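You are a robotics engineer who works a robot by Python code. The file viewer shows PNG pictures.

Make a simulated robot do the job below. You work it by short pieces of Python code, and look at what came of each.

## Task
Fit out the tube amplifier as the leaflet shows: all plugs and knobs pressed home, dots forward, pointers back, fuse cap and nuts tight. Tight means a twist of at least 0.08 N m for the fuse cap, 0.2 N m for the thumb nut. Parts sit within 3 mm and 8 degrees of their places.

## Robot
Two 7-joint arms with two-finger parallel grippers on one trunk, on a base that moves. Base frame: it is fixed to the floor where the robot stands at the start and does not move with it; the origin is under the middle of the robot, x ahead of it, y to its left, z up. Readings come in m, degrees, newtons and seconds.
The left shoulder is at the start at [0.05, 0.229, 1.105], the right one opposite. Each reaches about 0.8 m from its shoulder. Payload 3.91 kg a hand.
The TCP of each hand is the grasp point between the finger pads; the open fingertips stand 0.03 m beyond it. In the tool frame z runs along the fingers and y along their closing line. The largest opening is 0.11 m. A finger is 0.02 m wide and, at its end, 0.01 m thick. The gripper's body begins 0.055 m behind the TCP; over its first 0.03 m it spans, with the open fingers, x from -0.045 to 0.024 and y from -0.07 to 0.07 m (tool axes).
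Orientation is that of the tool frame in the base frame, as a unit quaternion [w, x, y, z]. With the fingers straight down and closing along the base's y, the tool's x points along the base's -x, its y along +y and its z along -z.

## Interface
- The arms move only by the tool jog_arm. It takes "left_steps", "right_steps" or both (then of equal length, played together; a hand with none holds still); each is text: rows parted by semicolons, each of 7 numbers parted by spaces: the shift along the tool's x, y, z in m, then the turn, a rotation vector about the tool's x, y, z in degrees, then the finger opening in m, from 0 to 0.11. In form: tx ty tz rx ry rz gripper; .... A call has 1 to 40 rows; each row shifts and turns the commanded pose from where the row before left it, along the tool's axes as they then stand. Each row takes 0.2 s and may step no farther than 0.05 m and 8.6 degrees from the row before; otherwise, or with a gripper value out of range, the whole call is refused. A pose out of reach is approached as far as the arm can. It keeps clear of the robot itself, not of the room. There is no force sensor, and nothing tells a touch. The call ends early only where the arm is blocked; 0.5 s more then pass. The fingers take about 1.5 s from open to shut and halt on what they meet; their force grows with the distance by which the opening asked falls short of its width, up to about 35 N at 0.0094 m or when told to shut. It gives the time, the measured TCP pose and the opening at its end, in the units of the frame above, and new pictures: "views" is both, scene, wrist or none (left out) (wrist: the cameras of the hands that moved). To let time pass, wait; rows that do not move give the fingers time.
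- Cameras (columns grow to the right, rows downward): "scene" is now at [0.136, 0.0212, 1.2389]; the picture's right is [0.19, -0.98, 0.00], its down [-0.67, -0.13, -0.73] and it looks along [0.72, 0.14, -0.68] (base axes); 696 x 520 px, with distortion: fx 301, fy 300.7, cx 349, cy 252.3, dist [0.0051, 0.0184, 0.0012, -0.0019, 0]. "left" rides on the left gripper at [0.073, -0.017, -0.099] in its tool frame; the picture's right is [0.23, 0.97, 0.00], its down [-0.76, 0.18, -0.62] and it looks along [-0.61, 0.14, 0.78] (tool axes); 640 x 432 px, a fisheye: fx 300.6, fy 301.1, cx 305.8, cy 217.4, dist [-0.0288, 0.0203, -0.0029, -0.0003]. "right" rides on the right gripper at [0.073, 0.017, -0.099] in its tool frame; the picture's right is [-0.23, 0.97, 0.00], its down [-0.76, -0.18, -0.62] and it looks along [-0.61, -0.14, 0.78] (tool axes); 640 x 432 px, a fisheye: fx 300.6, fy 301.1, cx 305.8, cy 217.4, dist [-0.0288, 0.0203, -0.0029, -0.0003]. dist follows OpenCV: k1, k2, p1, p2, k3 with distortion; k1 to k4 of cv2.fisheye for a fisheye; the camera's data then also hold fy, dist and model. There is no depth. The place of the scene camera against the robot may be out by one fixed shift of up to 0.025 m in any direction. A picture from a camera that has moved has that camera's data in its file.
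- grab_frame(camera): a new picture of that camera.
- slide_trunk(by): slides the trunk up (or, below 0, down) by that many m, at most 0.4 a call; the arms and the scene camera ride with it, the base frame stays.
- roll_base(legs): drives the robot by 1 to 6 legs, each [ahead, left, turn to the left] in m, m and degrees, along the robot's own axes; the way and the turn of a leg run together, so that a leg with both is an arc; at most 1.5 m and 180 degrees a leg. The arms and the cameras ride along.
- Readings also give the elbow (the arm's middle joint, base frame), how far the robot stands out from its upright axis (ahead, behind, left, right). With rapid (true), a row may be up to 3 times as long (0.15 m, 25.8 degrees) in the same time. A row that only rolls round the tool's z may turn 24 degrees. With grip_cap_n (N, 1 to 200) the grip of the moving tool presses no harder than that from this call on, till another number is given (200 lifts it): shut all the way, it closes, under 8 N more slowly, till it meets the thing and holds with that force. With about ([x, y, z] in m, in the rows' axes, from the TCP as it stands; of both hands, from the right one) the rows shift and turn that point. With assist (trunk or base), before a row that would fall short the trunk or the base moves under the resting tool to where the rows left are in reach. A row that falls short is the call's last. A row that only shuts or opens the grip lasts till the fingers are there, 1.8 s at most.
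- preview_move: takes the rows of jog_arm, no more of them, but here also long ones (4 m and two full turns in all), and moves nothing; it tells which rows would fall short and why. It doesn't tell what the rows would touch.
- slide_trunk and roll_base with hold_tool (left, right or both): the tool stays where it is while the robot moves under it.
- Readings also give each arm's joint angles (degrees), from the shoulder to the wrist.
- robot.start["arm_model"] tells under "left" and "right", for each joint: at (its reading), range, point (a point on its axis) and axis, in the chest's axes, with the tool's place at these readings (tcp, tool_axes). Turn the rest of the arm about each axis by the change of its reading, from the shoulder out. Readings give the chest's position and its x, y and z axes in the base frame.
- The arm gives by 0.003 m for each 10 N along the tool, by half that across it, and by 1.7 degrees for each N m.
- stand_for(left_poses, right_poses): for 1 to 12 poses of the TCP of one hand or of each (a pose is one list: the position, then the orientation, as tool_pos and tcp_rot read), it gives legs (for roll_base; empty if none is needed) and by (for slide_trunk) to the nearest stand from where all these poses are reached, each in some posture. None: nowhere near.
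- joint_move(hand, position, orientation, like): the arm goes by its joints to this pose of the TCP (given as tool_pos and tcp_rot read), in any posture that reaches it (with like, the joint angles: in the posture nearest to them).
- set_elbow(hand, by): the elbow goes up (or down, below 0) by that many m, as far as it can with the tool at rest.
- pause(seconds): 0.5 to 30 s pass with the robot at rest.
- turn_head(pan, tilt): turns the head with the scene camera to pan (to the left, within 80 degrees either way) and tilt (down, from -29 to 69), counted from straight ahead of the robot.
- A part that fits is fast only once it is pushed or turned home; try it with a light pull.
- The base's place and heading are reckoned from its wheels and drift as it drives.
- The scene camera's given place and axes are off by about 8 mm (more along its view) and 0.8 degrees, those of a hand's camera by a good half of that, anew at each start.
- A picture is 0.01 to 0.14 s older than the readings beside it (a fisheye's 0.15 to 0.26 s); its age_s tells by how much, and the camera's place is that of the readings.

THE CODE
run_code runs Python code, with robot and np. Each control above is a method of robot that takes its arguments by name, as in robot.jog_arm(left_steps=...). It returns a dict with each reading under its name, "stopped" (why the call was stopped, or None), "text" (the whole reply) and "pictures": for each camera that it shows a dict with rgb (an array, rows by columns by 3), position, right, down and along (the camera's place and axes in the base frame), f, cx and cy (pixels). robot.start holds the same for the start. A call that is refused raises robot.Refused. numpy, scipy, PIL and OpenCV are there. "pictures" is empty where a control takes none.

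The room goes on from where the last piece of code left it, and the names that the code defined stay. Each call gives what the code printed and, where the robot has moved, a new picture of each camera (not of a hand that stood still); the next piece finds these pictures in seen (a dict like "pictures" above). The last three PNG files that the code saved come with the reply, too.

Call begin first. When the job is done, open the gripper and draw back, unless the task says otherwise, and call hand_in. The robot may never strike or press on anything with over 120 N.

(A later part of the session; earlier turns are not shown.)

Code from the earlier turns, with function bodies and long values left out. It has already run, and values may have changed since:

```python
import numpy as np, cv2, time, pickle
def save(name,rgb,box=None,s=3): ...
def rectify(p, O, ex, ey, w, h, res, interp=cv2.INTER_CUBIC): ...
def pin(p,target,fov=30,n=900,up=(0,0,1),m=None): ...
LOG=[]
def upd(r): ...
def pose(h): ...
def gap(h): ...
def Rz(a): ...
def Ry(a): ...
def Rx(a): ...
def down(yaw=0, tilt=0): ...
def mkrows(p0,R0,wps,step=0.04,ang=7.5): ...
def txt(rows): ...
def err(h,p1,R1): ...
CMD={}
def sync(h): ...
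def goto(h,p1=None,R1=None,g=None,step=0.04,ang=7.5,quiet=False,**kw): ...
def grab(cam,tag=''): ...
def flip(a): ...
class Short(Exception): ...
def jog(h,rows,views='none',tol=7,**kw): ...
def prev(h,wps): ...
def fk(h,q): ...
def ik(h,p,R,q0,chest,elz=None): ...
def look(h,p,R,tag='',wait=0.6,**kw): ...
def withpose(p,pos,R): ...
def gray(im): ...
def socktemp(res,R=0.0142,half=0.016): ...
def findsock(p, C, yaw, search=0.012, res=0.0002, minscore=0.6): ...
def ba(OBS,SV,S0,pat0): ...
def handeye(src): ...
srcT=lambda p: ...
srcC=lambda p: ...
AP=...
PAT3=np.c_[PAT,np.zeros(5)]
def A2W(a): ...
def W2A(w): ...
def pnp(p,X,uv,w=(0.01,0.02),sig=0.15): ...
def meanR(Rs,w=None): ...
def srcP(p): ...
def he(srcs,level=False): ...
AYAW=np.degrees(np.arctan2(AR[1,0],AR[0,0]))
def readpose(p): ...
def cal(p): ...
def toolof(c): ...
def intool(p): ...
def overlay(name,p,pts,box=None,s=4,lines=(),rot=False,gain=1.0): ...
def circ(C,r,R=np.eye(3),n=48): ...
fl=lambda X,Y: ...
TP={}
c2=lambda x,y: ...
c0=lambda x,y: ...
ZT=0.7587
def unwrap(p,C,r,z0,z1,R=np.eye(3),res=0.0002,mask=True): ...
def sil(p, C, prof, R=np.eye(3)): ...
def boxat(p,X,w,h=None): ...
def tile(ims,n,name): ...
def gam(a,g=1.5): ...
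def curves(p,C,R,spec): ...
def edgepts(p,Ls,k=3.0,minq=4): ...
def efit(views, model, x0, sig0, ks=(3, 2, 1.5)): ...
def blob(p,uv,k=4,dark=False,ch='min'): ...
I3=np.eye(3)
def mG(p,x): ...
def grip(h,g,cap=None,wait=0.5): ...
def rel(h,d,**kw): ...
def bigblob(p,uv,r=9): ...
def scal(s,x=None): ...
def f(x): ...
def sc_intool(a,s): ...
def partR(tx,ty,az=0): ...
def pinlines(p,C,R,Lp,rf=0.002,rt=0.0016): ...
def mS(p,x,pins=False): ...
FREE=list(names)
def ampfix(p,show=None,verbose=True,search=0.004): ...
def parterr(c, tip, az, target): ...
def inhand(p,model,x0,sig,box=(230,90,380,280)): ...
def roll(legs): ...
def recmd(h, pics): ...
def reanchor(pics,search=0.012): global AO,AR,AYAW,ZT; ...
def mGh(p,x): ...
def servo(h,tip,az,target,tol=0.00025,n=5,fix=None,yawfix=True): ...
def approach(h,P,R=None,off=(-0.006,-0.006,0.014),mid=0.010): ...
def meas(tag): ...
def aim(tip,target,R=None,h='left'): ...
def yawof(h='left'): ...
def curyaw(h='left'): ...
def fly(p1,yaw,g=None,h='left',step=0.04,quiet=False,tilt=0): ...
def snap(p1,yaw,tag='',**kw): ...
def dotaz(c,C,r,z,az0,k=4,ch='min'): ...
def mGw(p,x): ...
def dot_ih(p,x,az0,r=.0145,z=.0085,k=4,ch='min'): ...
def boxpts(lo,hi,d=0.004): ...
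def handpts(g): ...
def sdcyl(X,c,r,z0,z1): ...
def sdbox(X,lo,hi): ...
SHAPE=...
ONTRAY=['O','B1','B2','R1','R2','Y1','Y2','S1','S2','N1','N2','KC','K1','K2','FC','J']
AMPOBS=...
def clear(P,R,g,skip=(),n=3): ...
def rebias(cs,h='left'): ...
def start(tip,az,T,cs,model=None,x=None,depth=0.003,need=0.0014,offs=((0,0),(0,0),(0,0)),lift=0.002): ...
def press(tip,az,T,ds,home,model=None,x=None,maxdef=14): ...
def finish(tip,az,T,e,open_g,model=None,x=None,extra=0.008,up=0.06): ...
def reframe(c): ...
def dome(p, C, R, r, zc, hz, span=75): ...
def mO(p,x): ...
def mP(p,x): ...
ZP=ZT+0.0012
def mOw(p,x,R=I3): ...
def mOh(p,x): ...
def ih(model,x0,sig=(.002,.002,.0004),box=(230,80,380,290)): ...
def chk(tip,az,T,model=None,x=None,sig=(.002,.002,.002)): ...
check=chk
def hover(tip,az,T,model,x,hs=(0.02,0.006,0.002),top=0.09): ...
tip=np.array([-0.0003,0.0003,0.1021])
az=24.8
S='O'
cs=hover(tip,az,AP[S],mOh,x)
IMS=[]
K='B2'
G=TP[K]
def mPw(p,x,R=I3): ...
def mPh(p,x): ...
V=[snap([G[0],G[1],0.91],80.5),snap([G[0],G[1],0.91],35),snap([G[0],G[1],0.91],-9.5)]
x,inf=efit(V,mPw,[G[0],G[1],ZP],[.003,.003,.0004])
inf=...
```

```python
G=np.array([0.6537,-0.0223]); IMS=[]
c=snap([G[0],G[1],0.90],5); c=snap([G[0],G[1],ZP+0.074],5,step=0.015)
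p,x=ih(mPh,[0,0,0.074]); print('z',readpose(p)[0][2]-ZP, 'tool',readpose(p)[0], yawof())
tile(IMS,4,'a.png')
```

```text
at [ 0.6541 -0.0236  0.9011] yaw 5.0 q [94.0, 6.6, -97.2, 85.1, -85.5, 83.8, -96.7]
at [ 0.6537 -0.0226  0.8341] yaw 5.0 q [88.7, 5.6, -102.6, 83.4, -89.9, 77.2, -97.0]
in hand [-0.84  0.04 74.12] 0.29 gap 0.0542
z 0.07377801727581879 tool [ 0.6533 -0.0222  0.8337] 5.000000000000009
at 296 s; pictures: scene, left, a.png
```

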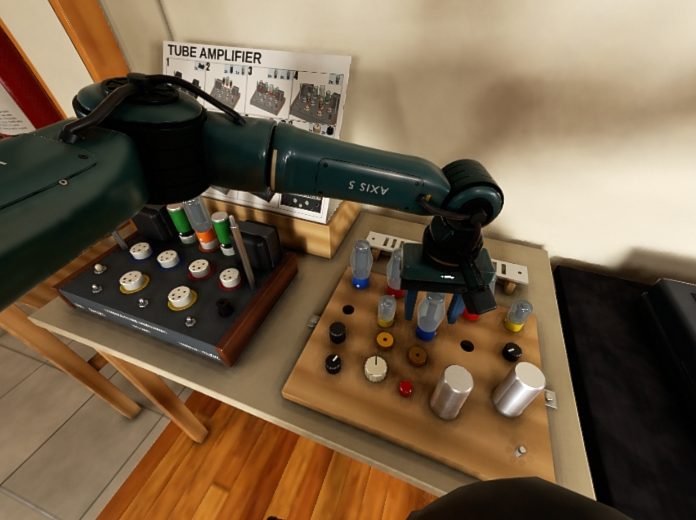

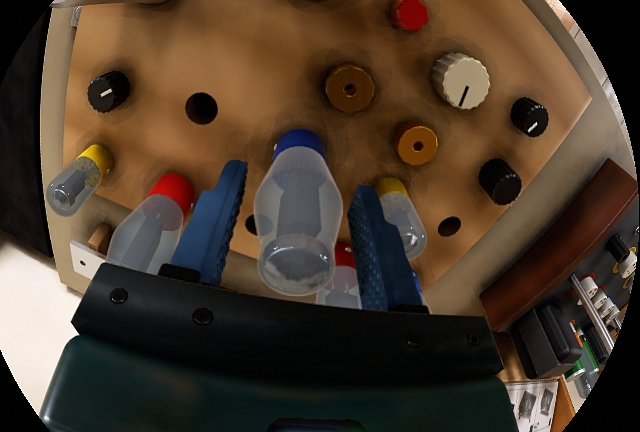

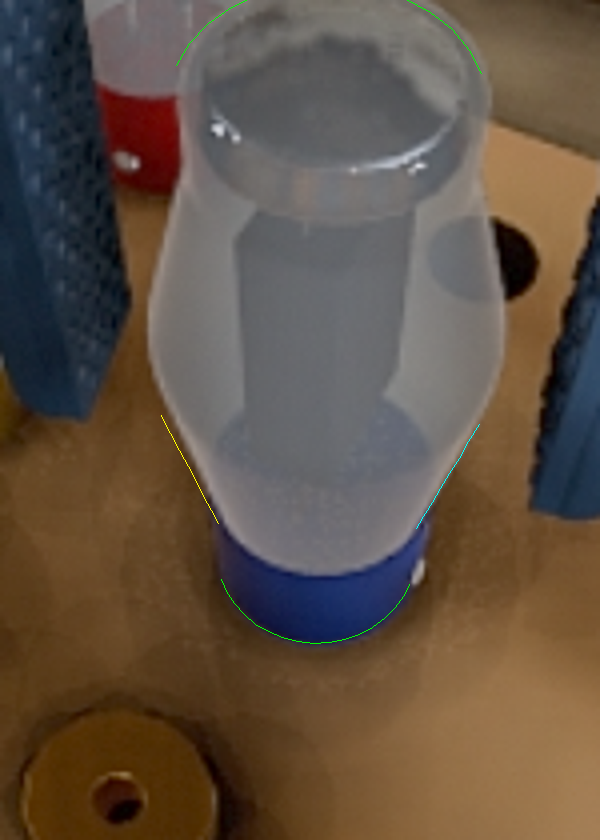

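```python
BOX=(230,90,380,310); IMS=[]
p0_,x=ih(mPh,[0,0,0.074],box=BOX)
grip('left',0.0,cap=35,wait=1.2); p1_,x=ih(mPh,[0,0,0.074],box=BOX)
rel('left',[0,0,0.02],step=0.004); p2_,x=ih(mPh,[0,0,0.074],box=BOX); ONTRAY.remove('B2')
rel('left',[0,0,0.17],step=0.025)
tile(IMS,3,'a.png')
def inspect(rolls,P=(0.485,0.115,1.12)):
    out=[]
    goto('left',[0.58,0.14,1.06],Rx(-40)@down(rolls[0]),quiet=True)
    for y in rolls:
        a=look('left',P,Rz(-10)@Rx(-90)@down(y),'insp',quiet=True); s=grab('scene'); out.append((a,s))
    return out
INP=inspect((-50,0,90)); VS=[sc_intool(a,s) for a,s in INP]
prof=[(.016,0),(.016,.022),(.0145,.022),(.021,.058),(.015,.086),(.015,.098)]
tile([overlay(None,v,[],boxat(v,[0,0,0.03],280,120),5,lines=sil(v,[0,0,.074],prof,partR(0,0)),gain=1.3) for v in VS],1,'b.png')
```

```text
in hand [-0.9   0.04 74.19] 0.26 gap 0.0542
gap 0.0395
in hand [-0.92 -0.43 74.05] 0.35 gap 0.0395
left at [ 0.6527 -0.0221  0.8531] err mm [-1.   0.2 -0.9] deg [-0.11 -0.   -0.07] gap 0.0395
in hand [-0.6  -0.7  73.73] 0.27 gap 0.0395
left at [ 0.6547 -0.0235  1.0252] err mm [ 1.  -1.2  1.2] deg [-0.11 -0.   -0.07] gap 0.0395
at 314 s; pictures: scene, left, a.png, b.png
```

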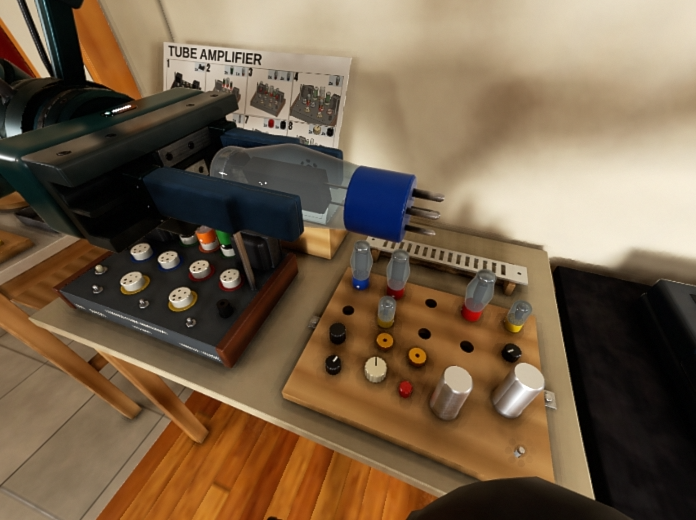

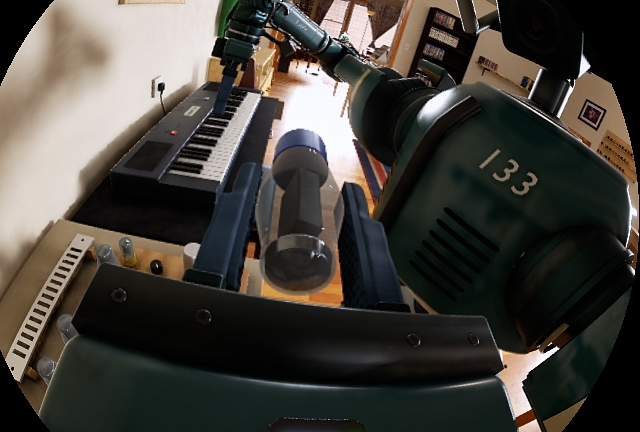

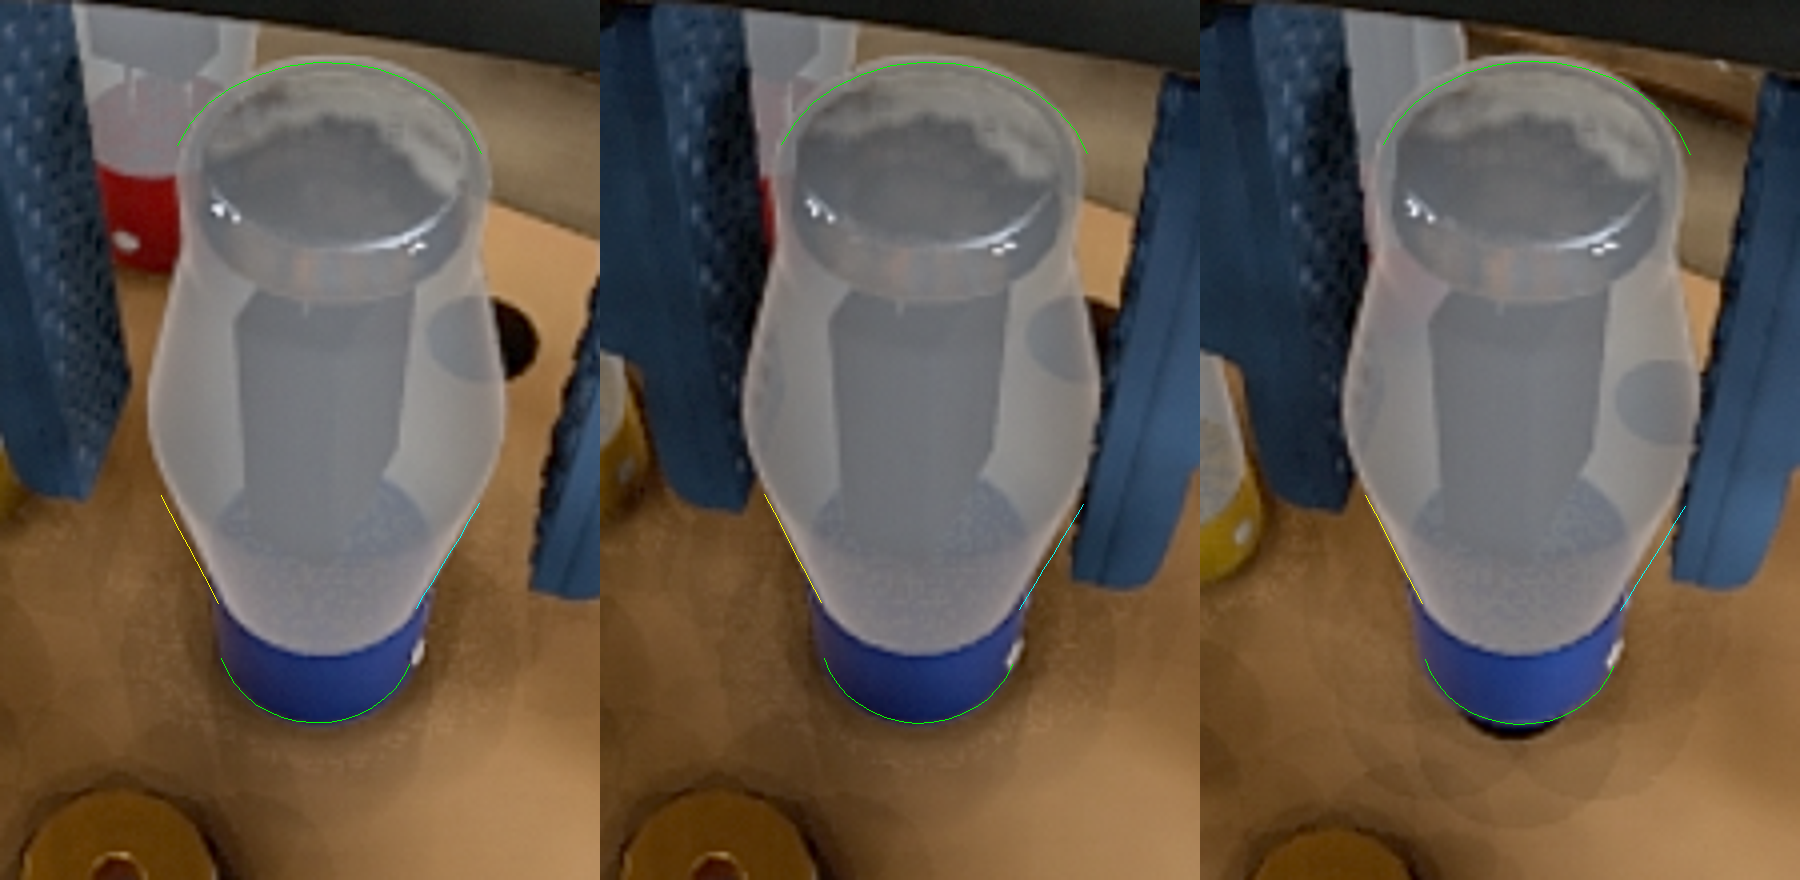

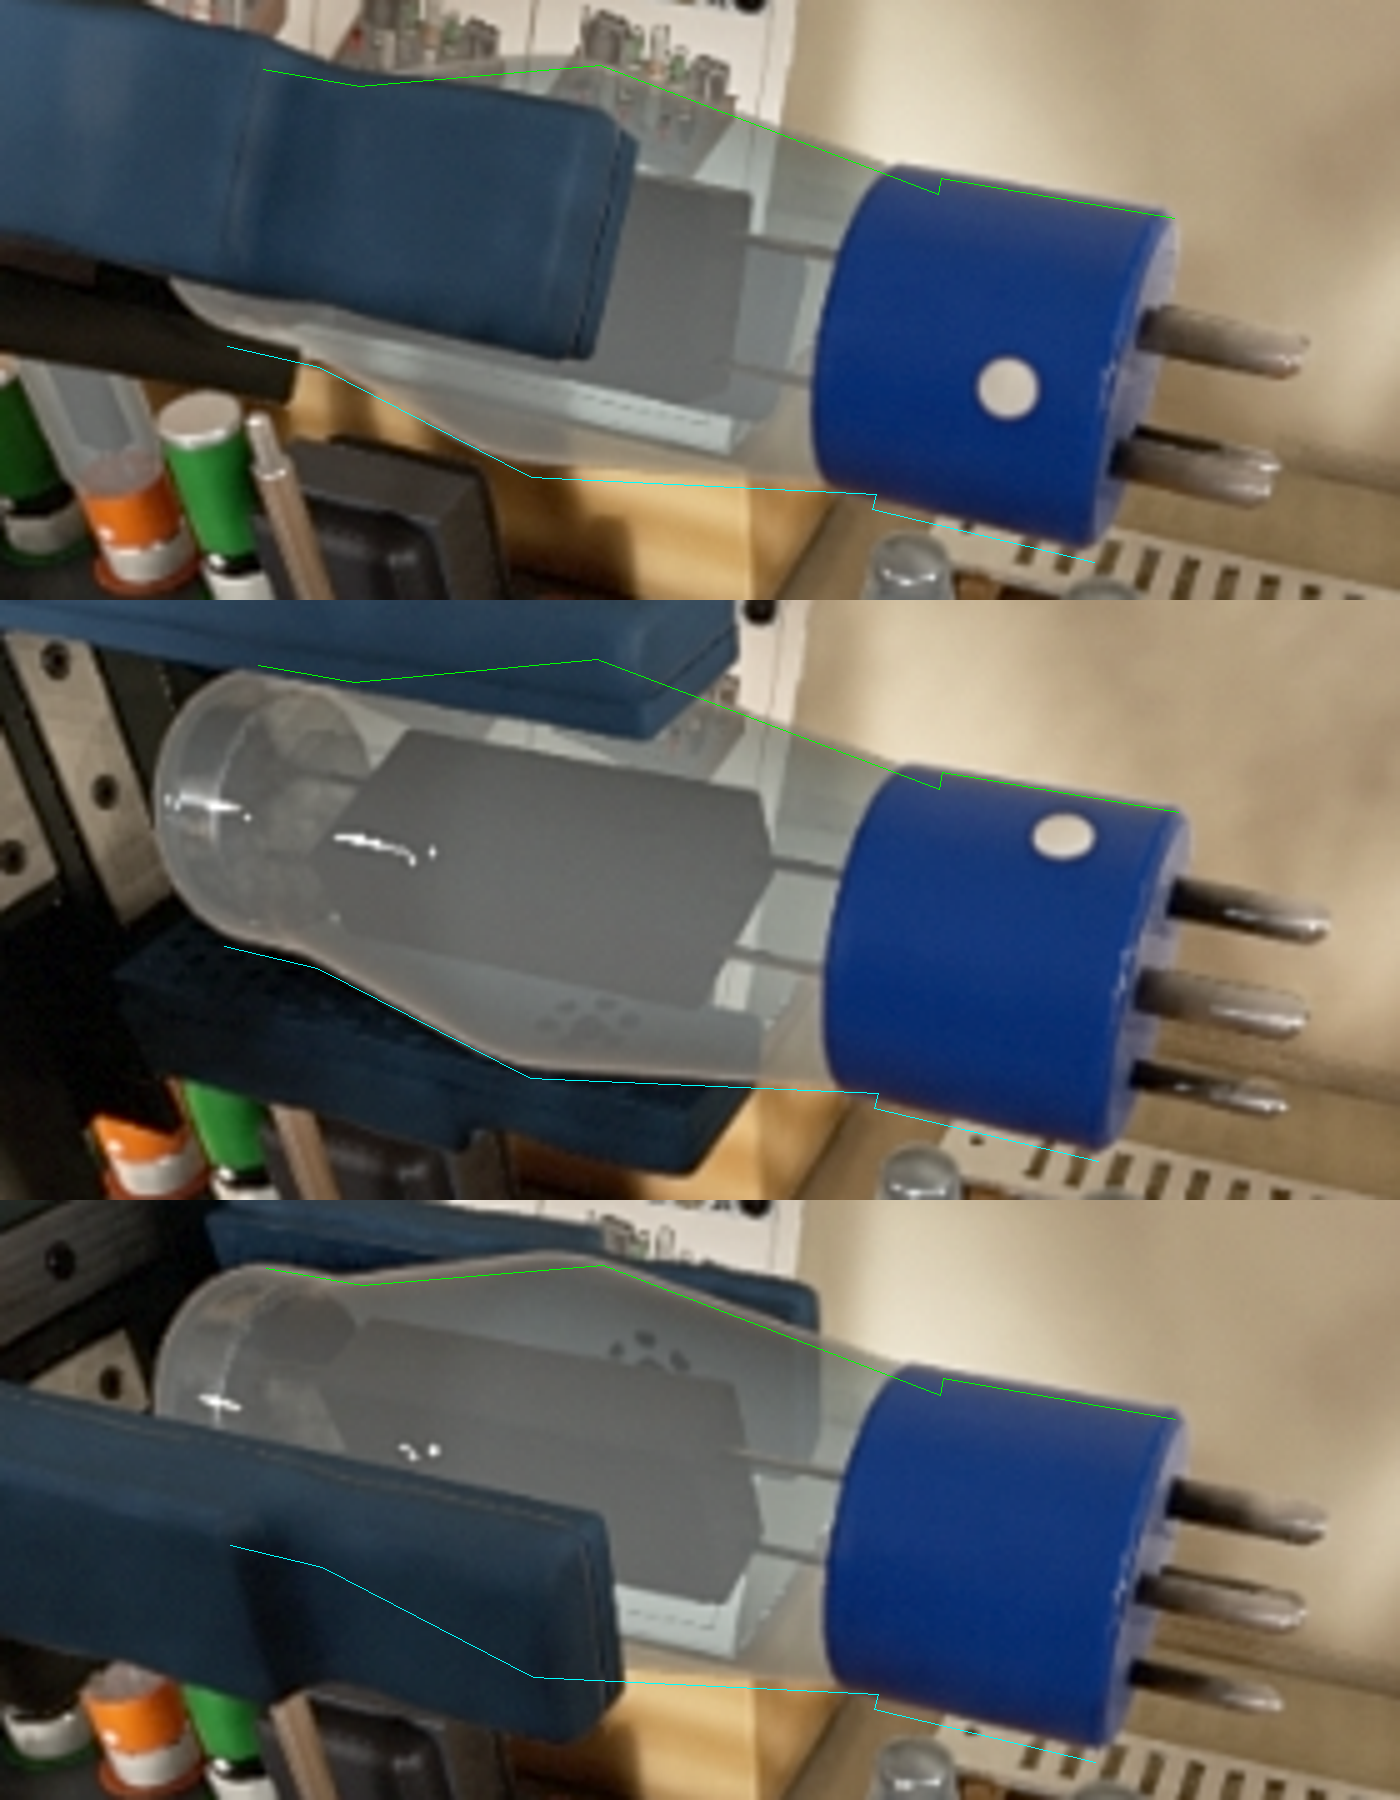

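```python
def fit_side(VS,z0,az0,rb=.016,hb=.026):
    n=len(VS)
    for k,v in enumerate(VS): v['k']=k
    def m(p,x):
        C=np.array([0,0,z0])+x[3+3*p['k']:6+3*p['k']]; R=partR(x[0],x[1],180-x[2])
        return curves(p,C,R,[('s',rb,0.002,rb,hb-.002),('c',rb,hb,-70,70)])+pinlines(p,C,R,0.014)
    x0=np.r_[0,0,az0,np.zeros(3*n)]
    x,inf=efit(VS,lambda p,x:m(p,x)[:3],x0,[.02,.02,1e-3]+[.0015]*3*n,ks=(5,3,2))
    x,inf=efit(VS,m,x,[.02,.02,3]+[.001]*3*n,ks=(2,1.5,1.5))
    print('tilt deg',np.degrees(x[:2]).round(2),'az',x[2].round(2),'offs',(x[3:].reshape(-1,3)*1000).round(2),inf['med'])
    return x,m
xs,m=fit_side(VS,0.074,-75)
def mPP(p,y):
    C=np.array([0,0,.074])+xs[3+3*p['k']:6+3*p['k']]; R=partR(xs[0],xs[1])
    return curves(p,C,R,[('s',y[0],.028,y[1],.058),('s',y[2],.066,y[3],.086),('s',y[4],.09,y[4],.096,(1,-1),4)])+dome(p,C,R,y[4],y[5],y[6])
y,inf=efit(VS[1:],mPP,[.0155,.0205,.0205,.0152,.015,.097,.009],[.002]*7); print(y*1000,inf['med'])
tile([overlay(None,v,[],boxat(v,[0,0,0.03],280,120),5,lines=m(v,xs)+mPP(v,y),gain=1.3) for v in VS],1,'b.png')
```

```text
tilt deg [-0.01  0.26] az -76.68 offs [[-0.78  1.08 -0.34]
 [-2.34  0.88  0.24]
 [-0.2  -2.1   0.38]] 0.29
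[16.0191 20.84   20.7741 15.9894 15.215  97.493   8.7258] 0.19
at 314 s; pictures: b.png
```

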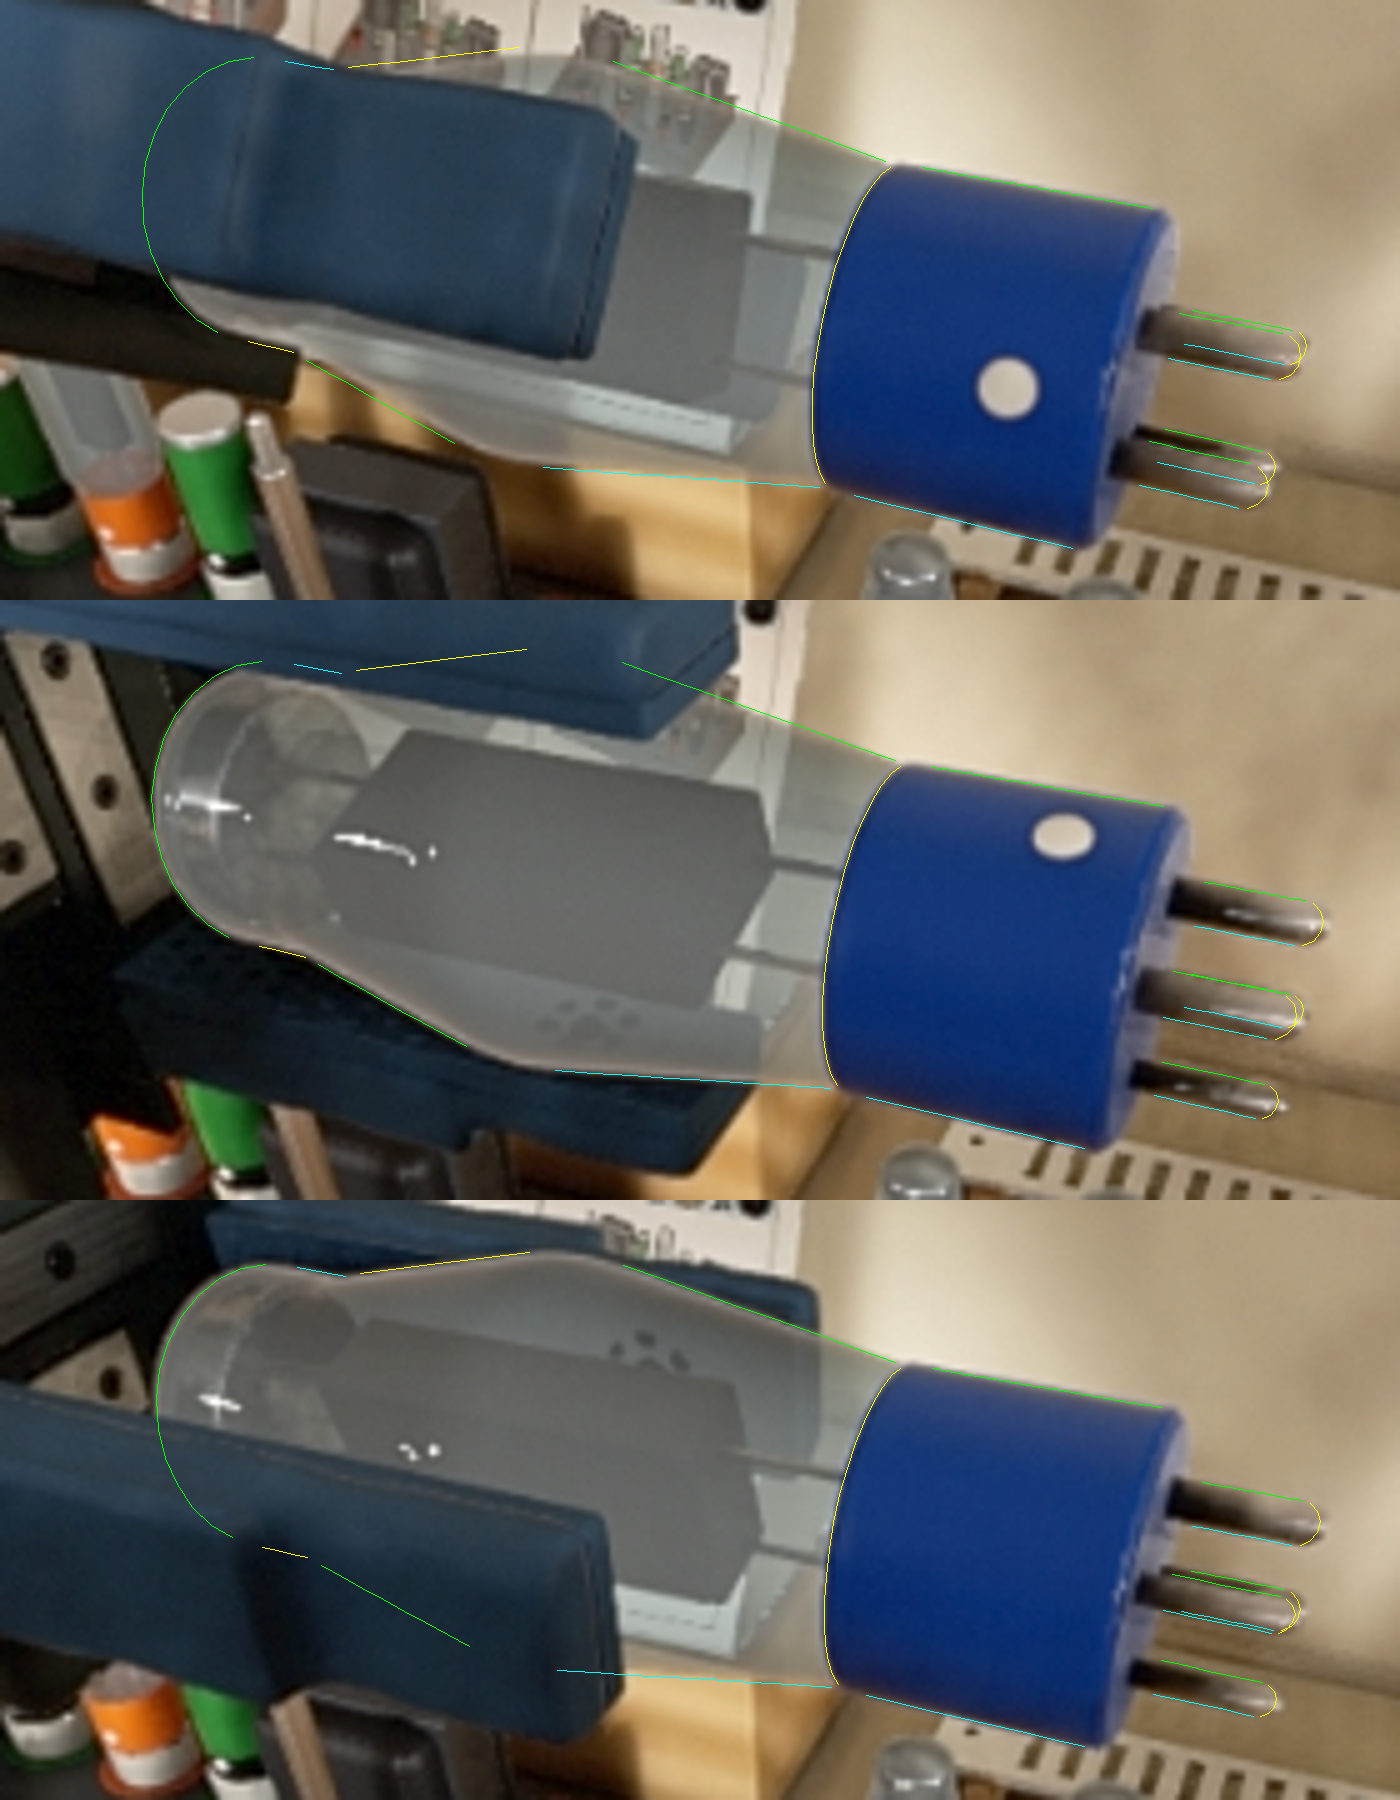

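```python
def mPw(p,x,R=I3):
    C=x[:3]; return curves(p,C,R,[('c',.0156,0,-70,70),('c',.0159,.0258,-55,55),('s',.0162,0.030,.0198,.053),('s',.0197,.069,.016,.084)])+dome(p,C,R,.0151,.0968,0.0086)
IMS=[]
for q in (p0_,p1_,p2_):
    x,inf,im=inhand(q,mPh,[0,0,.074],(.002,.002,.0005),BOX); print((x*1000).round(2),inf['med']); IMS.append(im)
goto('left',[0.58,0.14,1.07],Rx(-40)@down(90),quiet=True)
goto('left',[0.60,0.20,1.075],down(90),quiet=True)
fly([0.60,0.38,1.075],180)
fly([0.64,0.48,1.07],273.8)
p,x=ih(mPh,[0,0,.074],(.002,.002,.0005),BOX)
x2,inf,im=inhand(p,mPh,[0,0,.074,0],(.002,.002,.0005,.03),BOX); print(x2*1000)
tile(IMS,4,'a.png')
```

```text
[-0.84 -0.45 74.21] 0.2
[-0.82  0.04 74.24] 0.22
[-0.91  0.09 74.25] 0.25
at [0.5991 0.3791 1.0762] yaw 180.0 q [113.5, 71.2, -86.9, 106.5, -74.7, 111.9, 38.4]
at [0.6395 0.4813 1.0693] yaw 273.8 q [114.6, 72.6, -92.5, 87.5, -83.4, 111.1, 110.1]
in hand [-0.64 -0.   74.17] 0.24 gap 0.0395
[-0.8298  0.3034 75.0181 10.7147]
at 324 s; pictures: scene, left
```

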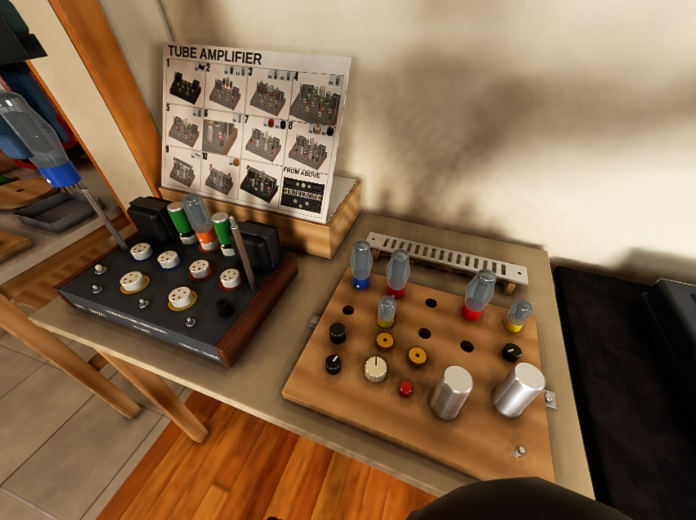

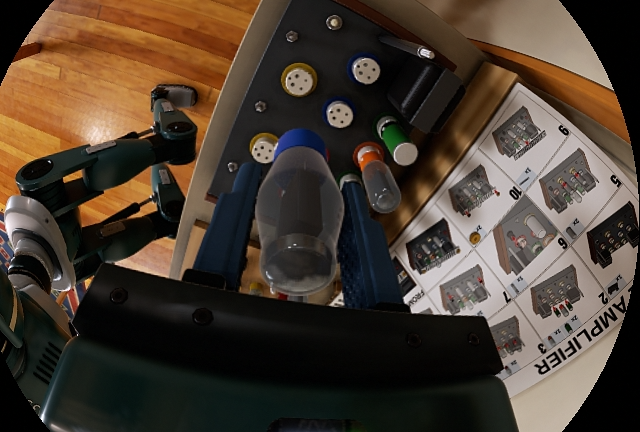

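```python
def hover(tip,az,T,model,x,hs=(0.02,0.006,0.002),top=0.09,yaw=None):
    R=down(AYAW+az); cs=[]; yaw=(AYAW+az+45)%360-45 if yaw is None else yaw
    fly(aim(tip,T+[0,0,top],R)*[1,1,0]+[0,0,CMD['left'][0][2]],yaw,quiet=True)
    goto('left',aim(tip,T+[0,0,top],R),R,quiet=True,step=0.025)
    for i,hh in enumerate(hs):
        goto('left',aim(tip,T+[0,0,hh],R),R,step=0.015 if i==0 else 0.005,quiet=True); p,c,e=check(tip,az,T,model if i==len(hs)-1 else None,x); cs.append(c)
    print(p['q'],ampfix(p)['rms']); return cs
tip=np.array([-0.0008,0.0003,0.0880]); az=-76.7; S='b1'; IMS=[]
cs=hover(tip,az,AP[S],mPh,x,hs=(0.035,0.015,0.005))
overlay('a.png',cs[-1],np.vstack([A2W(AP[n]+PAT3) for n in FREE]),(100,0,540,320),3.4,rot=True,gain=1.3)
```

```text
tip-target mm [-0.88  1.   36.32] yaw err 0.16 lean [-0.2  -0.04] | cmd-actual z -1.3
tip-target mm [ 0.18  0.61 15.15] yaw err 0.15 lean [-0.21 -0.08] | cmd-actual z -0.2
tip-target mm [0.04 0.48 5.31] yaw err 0.15 lean [-0.17 -0.03] | cmd-actual z -0.3
   in hand [-0.55  0.01 74.14]
used ['yL', 'yR'] rms 0.06 dx [-0.5  0.9  0.3] [-0.    0.03  0.07]
[96.0, 66.7, -99.5, 71.0, -86.5, 86.9, 98.0] 0.05707168709828751
at 331 s; pictures: scene, left, a.png
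```

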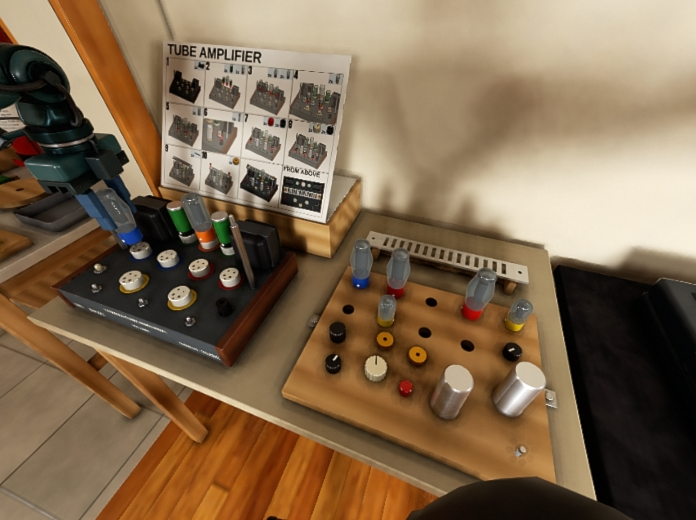

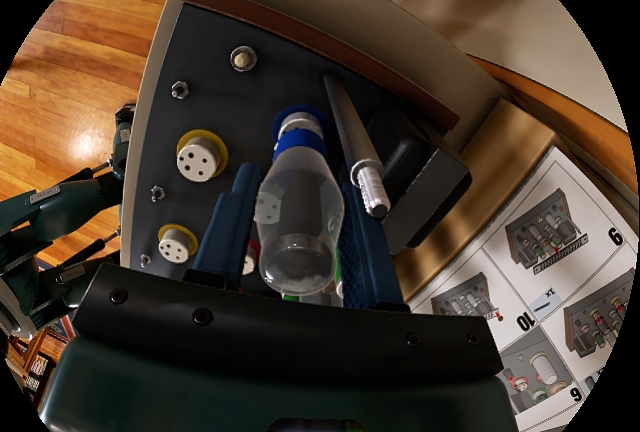

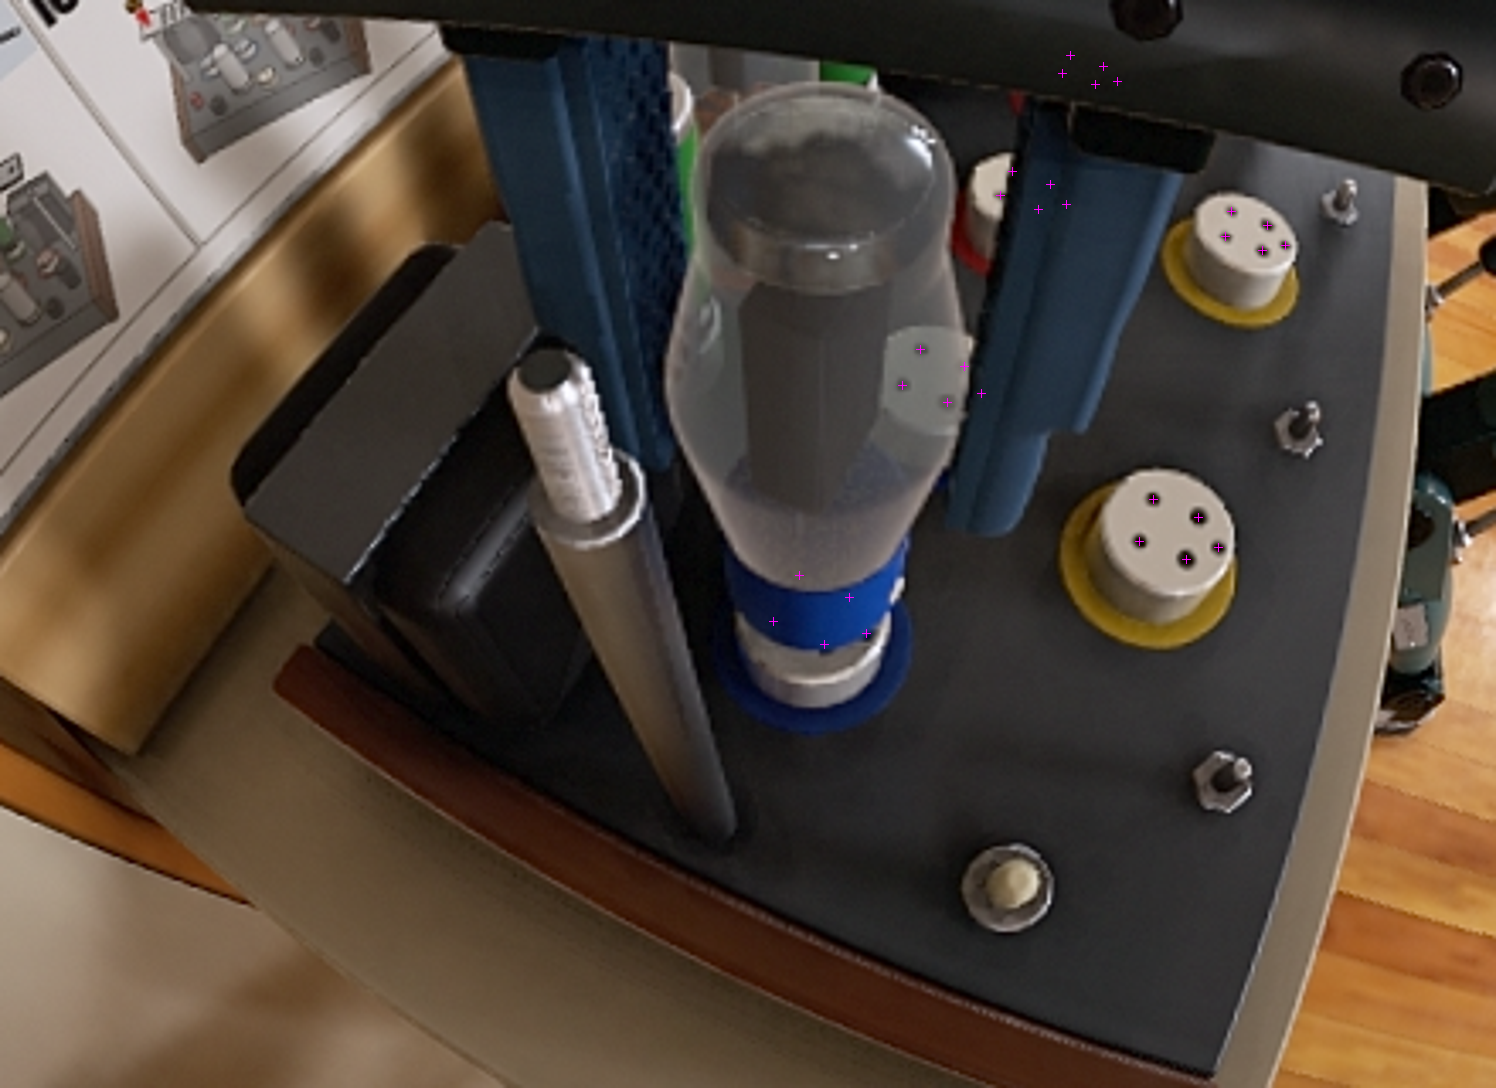

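```python
IMS=[]
OFFS=((0,0),(0,0),(0.6,0),(-0.6,0),(0,0.6),(0,-0.6))
if start(tip,az,AP[S],cs,mPh,x,offs=OFFS,need=0.0018):
    e=press(tip,az,AP[S],(8,14,18,21,23),14.9,mPh,x,maxdef=7)
tile(IMS[-4:],4,'b.png')
```

```text
rebias [-0.41  0.69  0.59]
tip-target mm [ 0.41 -0.43 -3.1 ] yaw err 0.18 lean [-0.27 -0.06] | cmd-actual z 0.1
   in hand [-0.59 -0.   74.17]
tip-target mm [ 0.51 -0.3  -9.36] yaw err 0.14 lean [-0.19 -0.03] | cmd-actual z 1.4
   in hand [-0.6 -0.  74.2]
tip-target mm [  0.41  -0.51 -14.5 ] yaw err 0.16 lean [-0.22 -0.04] | cmd-actual z 0.5
   in hand [-0.66  0.06 74.29]
tip-target mm [  0.68  -0.55 -14.33] yaw err 0.16 lean [-0.22 -0.03] | cmd-actual z -3.7
   in hand [-0.72  0.07 74.38]
tip-target mm [  0.71  -0.39 -14.14] yaw err 0.15 lean [-0.21 -0.1 ] | cmd-actual z -6.9
   in hand [-0.82  0.04 74.49]
tip-target mm [  0.71  -0.37 -14.17] yaw err 0.17 lean [-0.23 -0.12] | cmd-actual z -8.8
   in hand [-0.78  0.09 74.44]
at 341 s; pictures: scene, left
```

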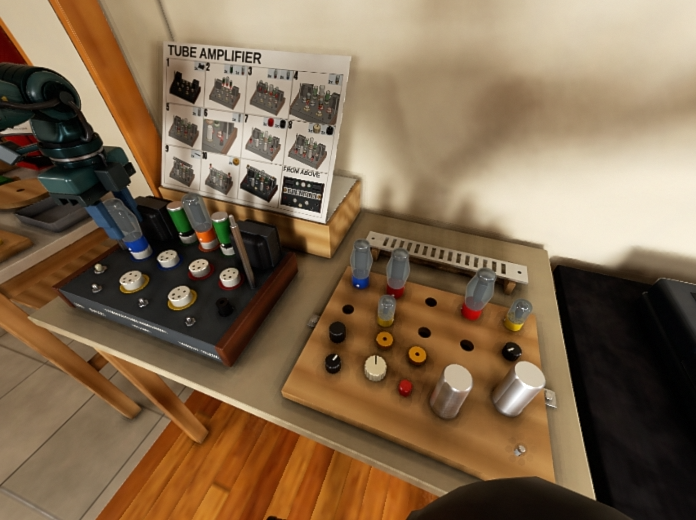

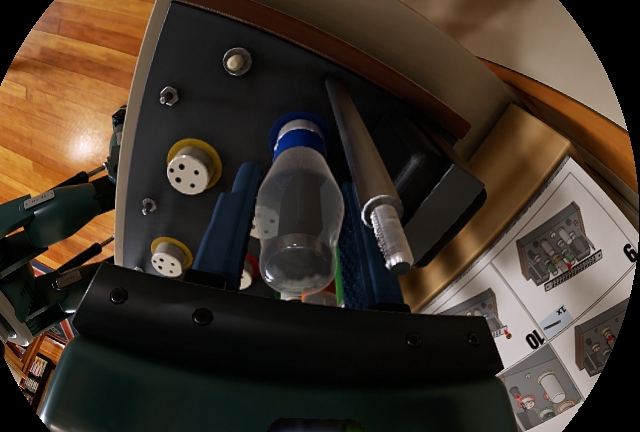

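```python
POSTV={'L':[cs[0],cs[1],cs[2],ampfix(LOG[-1])]}
def finish(tip,az,T,e,open_g,up=0.07):
    z=e[2]
    goto('left',aim(tip,T+[0,0,z+0.0024]),step=0.002,quiet=True,tol=22); p,c,e2=check(tip,az,T)
    print('PULL moved %.2f mm'%((e2[2]-z)*1000))
    if e2[2]-z>0.0008: raise Short()
    goto('left',aim(tip,T+[0,0,z-0.0003]),step=0.002,quiet=True,tol=22)
    grip('left',open_g,wait=1.0); rel('left',[0,0,up],step=0.012,quiet=True)
finish(tip,az,AP[S],e,0.047); FREE.remove(S); AMPOBS[S]=(AP[S][:2],SHAPE['B'])
goto('left',[*CMD['left'][0][:2],1.04],quiet=True)
fly([0.64,0.42,1.05],180,g=0.054); fly([0.66,0.18,1.05],70)
def survey(K,model,yaws,phi,z=0.91,r=.0158,zd=.0075,g=None):
    G=TP[K]; V=[snap([G[0],G[1],z],y,quiet=True,g=g) for y in yaws]; xs=[]
    x,inf=efit(V,model,[G[0],G[1],ZP],[.003,.003,.0004]); print(K,(x*1000).round(2),inf['med'])
    for c in V:
        x1,inf=efit([c],model,x,[.003,.003,.0002]); print('  ',(x1*1000).round(2),dotaz(c,x1,r,zd,phi)[:2])
    tile([overlay(None,c,[],boxat(c,[x[0],x[1],ZT+.04],150),4,rot=True,gain=1.3,lines=model(c,x)) for c in V],3,'a.png')
    TP[K][:2]=x[:2]; return x
fly([TP['R1'][0],TP['R1'][1],0.98],20)
x=survey('R1',mPw,(-9,25,66),171)
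```

```text
used ['yL', 'yR'] rms 0.05 dx [ 0.  -0.1  0.5] [-0.05  0.01  0.  ]
tip-target mm [  0.69  -0.46 -14.25] yaw err 0.16 lean [-0.22 -0.02] | cmd-actual z 2.5
PULL moved -0.08 mm
gap 0.0466
at [0.6398 0.4184 1.0511] yaw 180.0 q [108.5, 70.5, -88.5, 97.0, -81.5, 107.9, 27.6]
at [0.6599 0.1808 1.0476] yaw 70.0 q [104.1, 39.4, -84.3, 100.0, -76.7, 102.2, -47.4]
at [0.7339 0.0337 0.9798] yaw 20.0 q [95.8, 10.2, -87.0, 70.6, -86.2, 95.9, -99.3]
R1 [732.25  33.72 759.76] 0.37
   [732.82  33.56 758.79] (array([168.97,   6.3 ]), 47)
   [732.49  33.76 758.54] (array([166.31,   3.96]), 40)
   [732.25  34.3  759.67] (array([138.2 , -20.71]), 24)
at 362 s; pictures: scene, left, a.png
```

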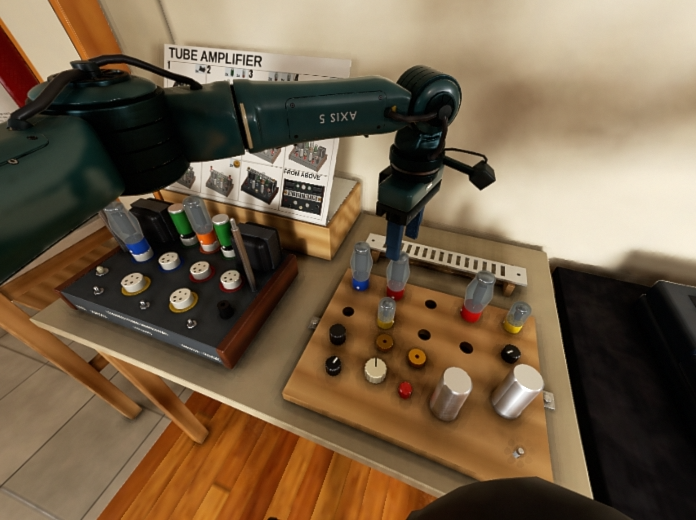

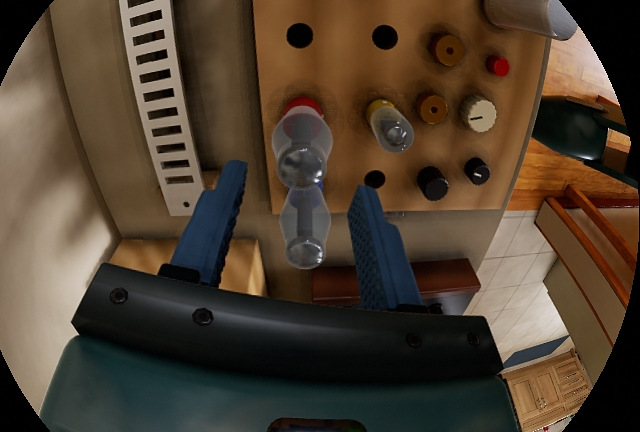

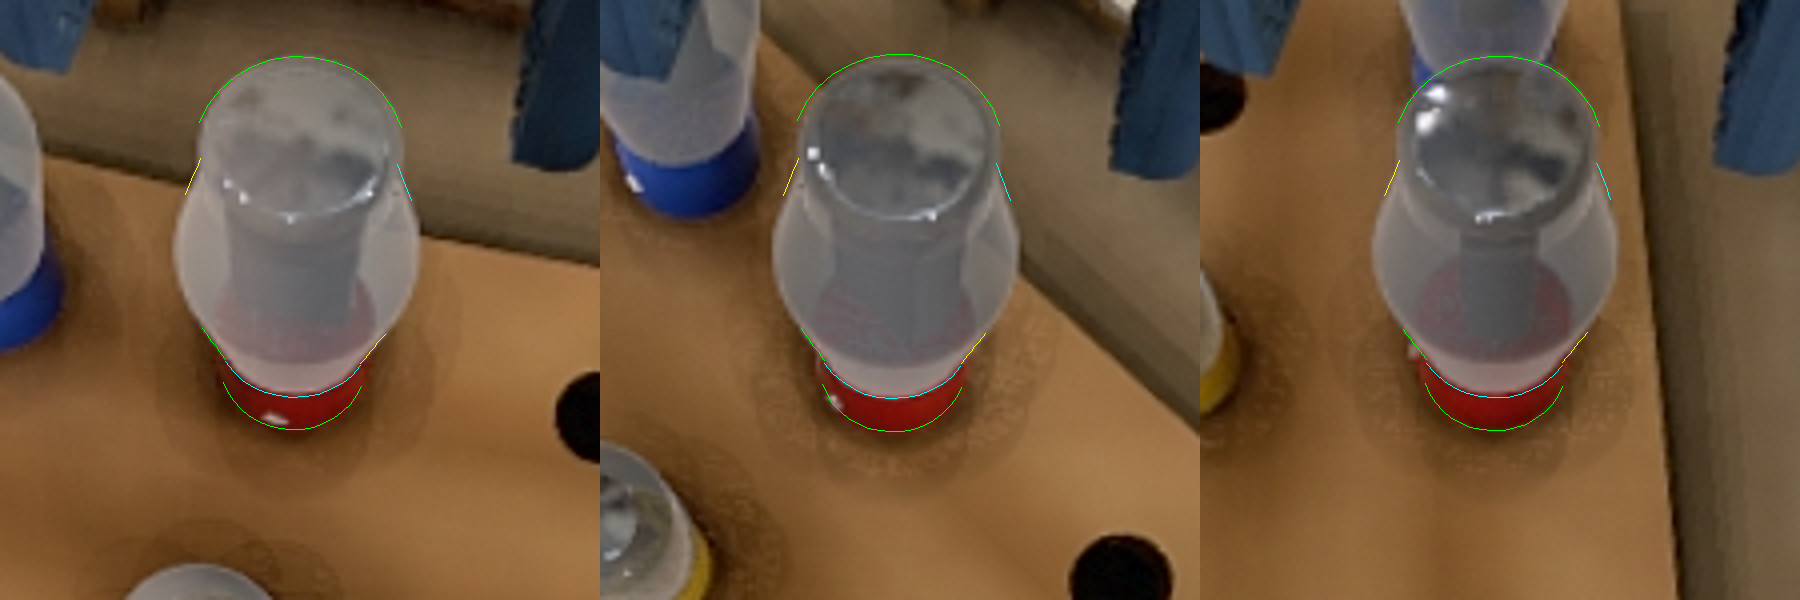

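```python
def pick(K,yaw,zg,model,g,pre=0.90):
    G=TP[K]; print(clear(np.r_[G[:2],ZP+zg],down(yaw),g,skip=[K]))
    fly([G[0],G[1],pre],yaw,g=g,quiet=True,step=0.025); fly([G[0],G[1],ZP+zg],yaw,step=0.015,quiet=True)
    p,x=ih(model,[0,0,zg],box=BOX)
    if np.hypot(x[0],x[1]-0.0001)>0.001:
        rel('left',CMD['left'][1]@np.array([x[0],x[1]-0.0001,0]),quiet=True); p,x=ih(model,[0,0,zg],box=BOX)
    zz=(readpose(p)[0][2]+CMD['left'][0][2])/2-ZP; print('z in tool %.1f'%(zz*1000))
    grip('left',0.0,cap=35,wait=1.2); p,x=ih(model,[0,0,zz],box=BOX)
    rel('left',[0,0,0.02],step=0.004,quiet=True); p,x=ih(model,[0,0,zz],box=BOX); ONTRAY.remove(K)
    rel('left',[0,0,0.15],step=0.025,quiet=True); return x,zz
IMS=[]
x,zz=pick('R1',66,0.074,mPh,0.054)
INP=inspect((100,55)); VS=[sc_intool(a,s) for a,s in INP]; xs,m=fit_side(VS,zz,75)
tile(IMS,4,'a.png'); tile([overlay(None,v,[],boxat(v,[0,0,0.06],180,110),5,lines=m(v,xs),gain=1.3) for v in VS],2,'b.png')
```

```text
[(np.float64(10.0), 'finger', 'Y1'), (np.float64(25.8), 'body', 'B1'), (np.float64(35.0), 'finger', 'B1')]
in hand [-1.33  0.01 75.7 ] 0.25 gap 0.0545
in hand [-1.41 -0.03 75.85] 0.15 gap 0.0545
z in tool 73.8
gap 0.0398
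in hand [-0.3   0.17 74.53] 0.24 gap 0.0398
in hand [-0.41  0.2  74.6 ] 0.24 gap 0.0398
tilt deg [-1.09  0.17] az 74.08 offs [[ 0.07 -0.11  0.71]
 [-1.25 -0.6   0.25]] 0.23
at 378 s; pictures: scene, left, b.png
```

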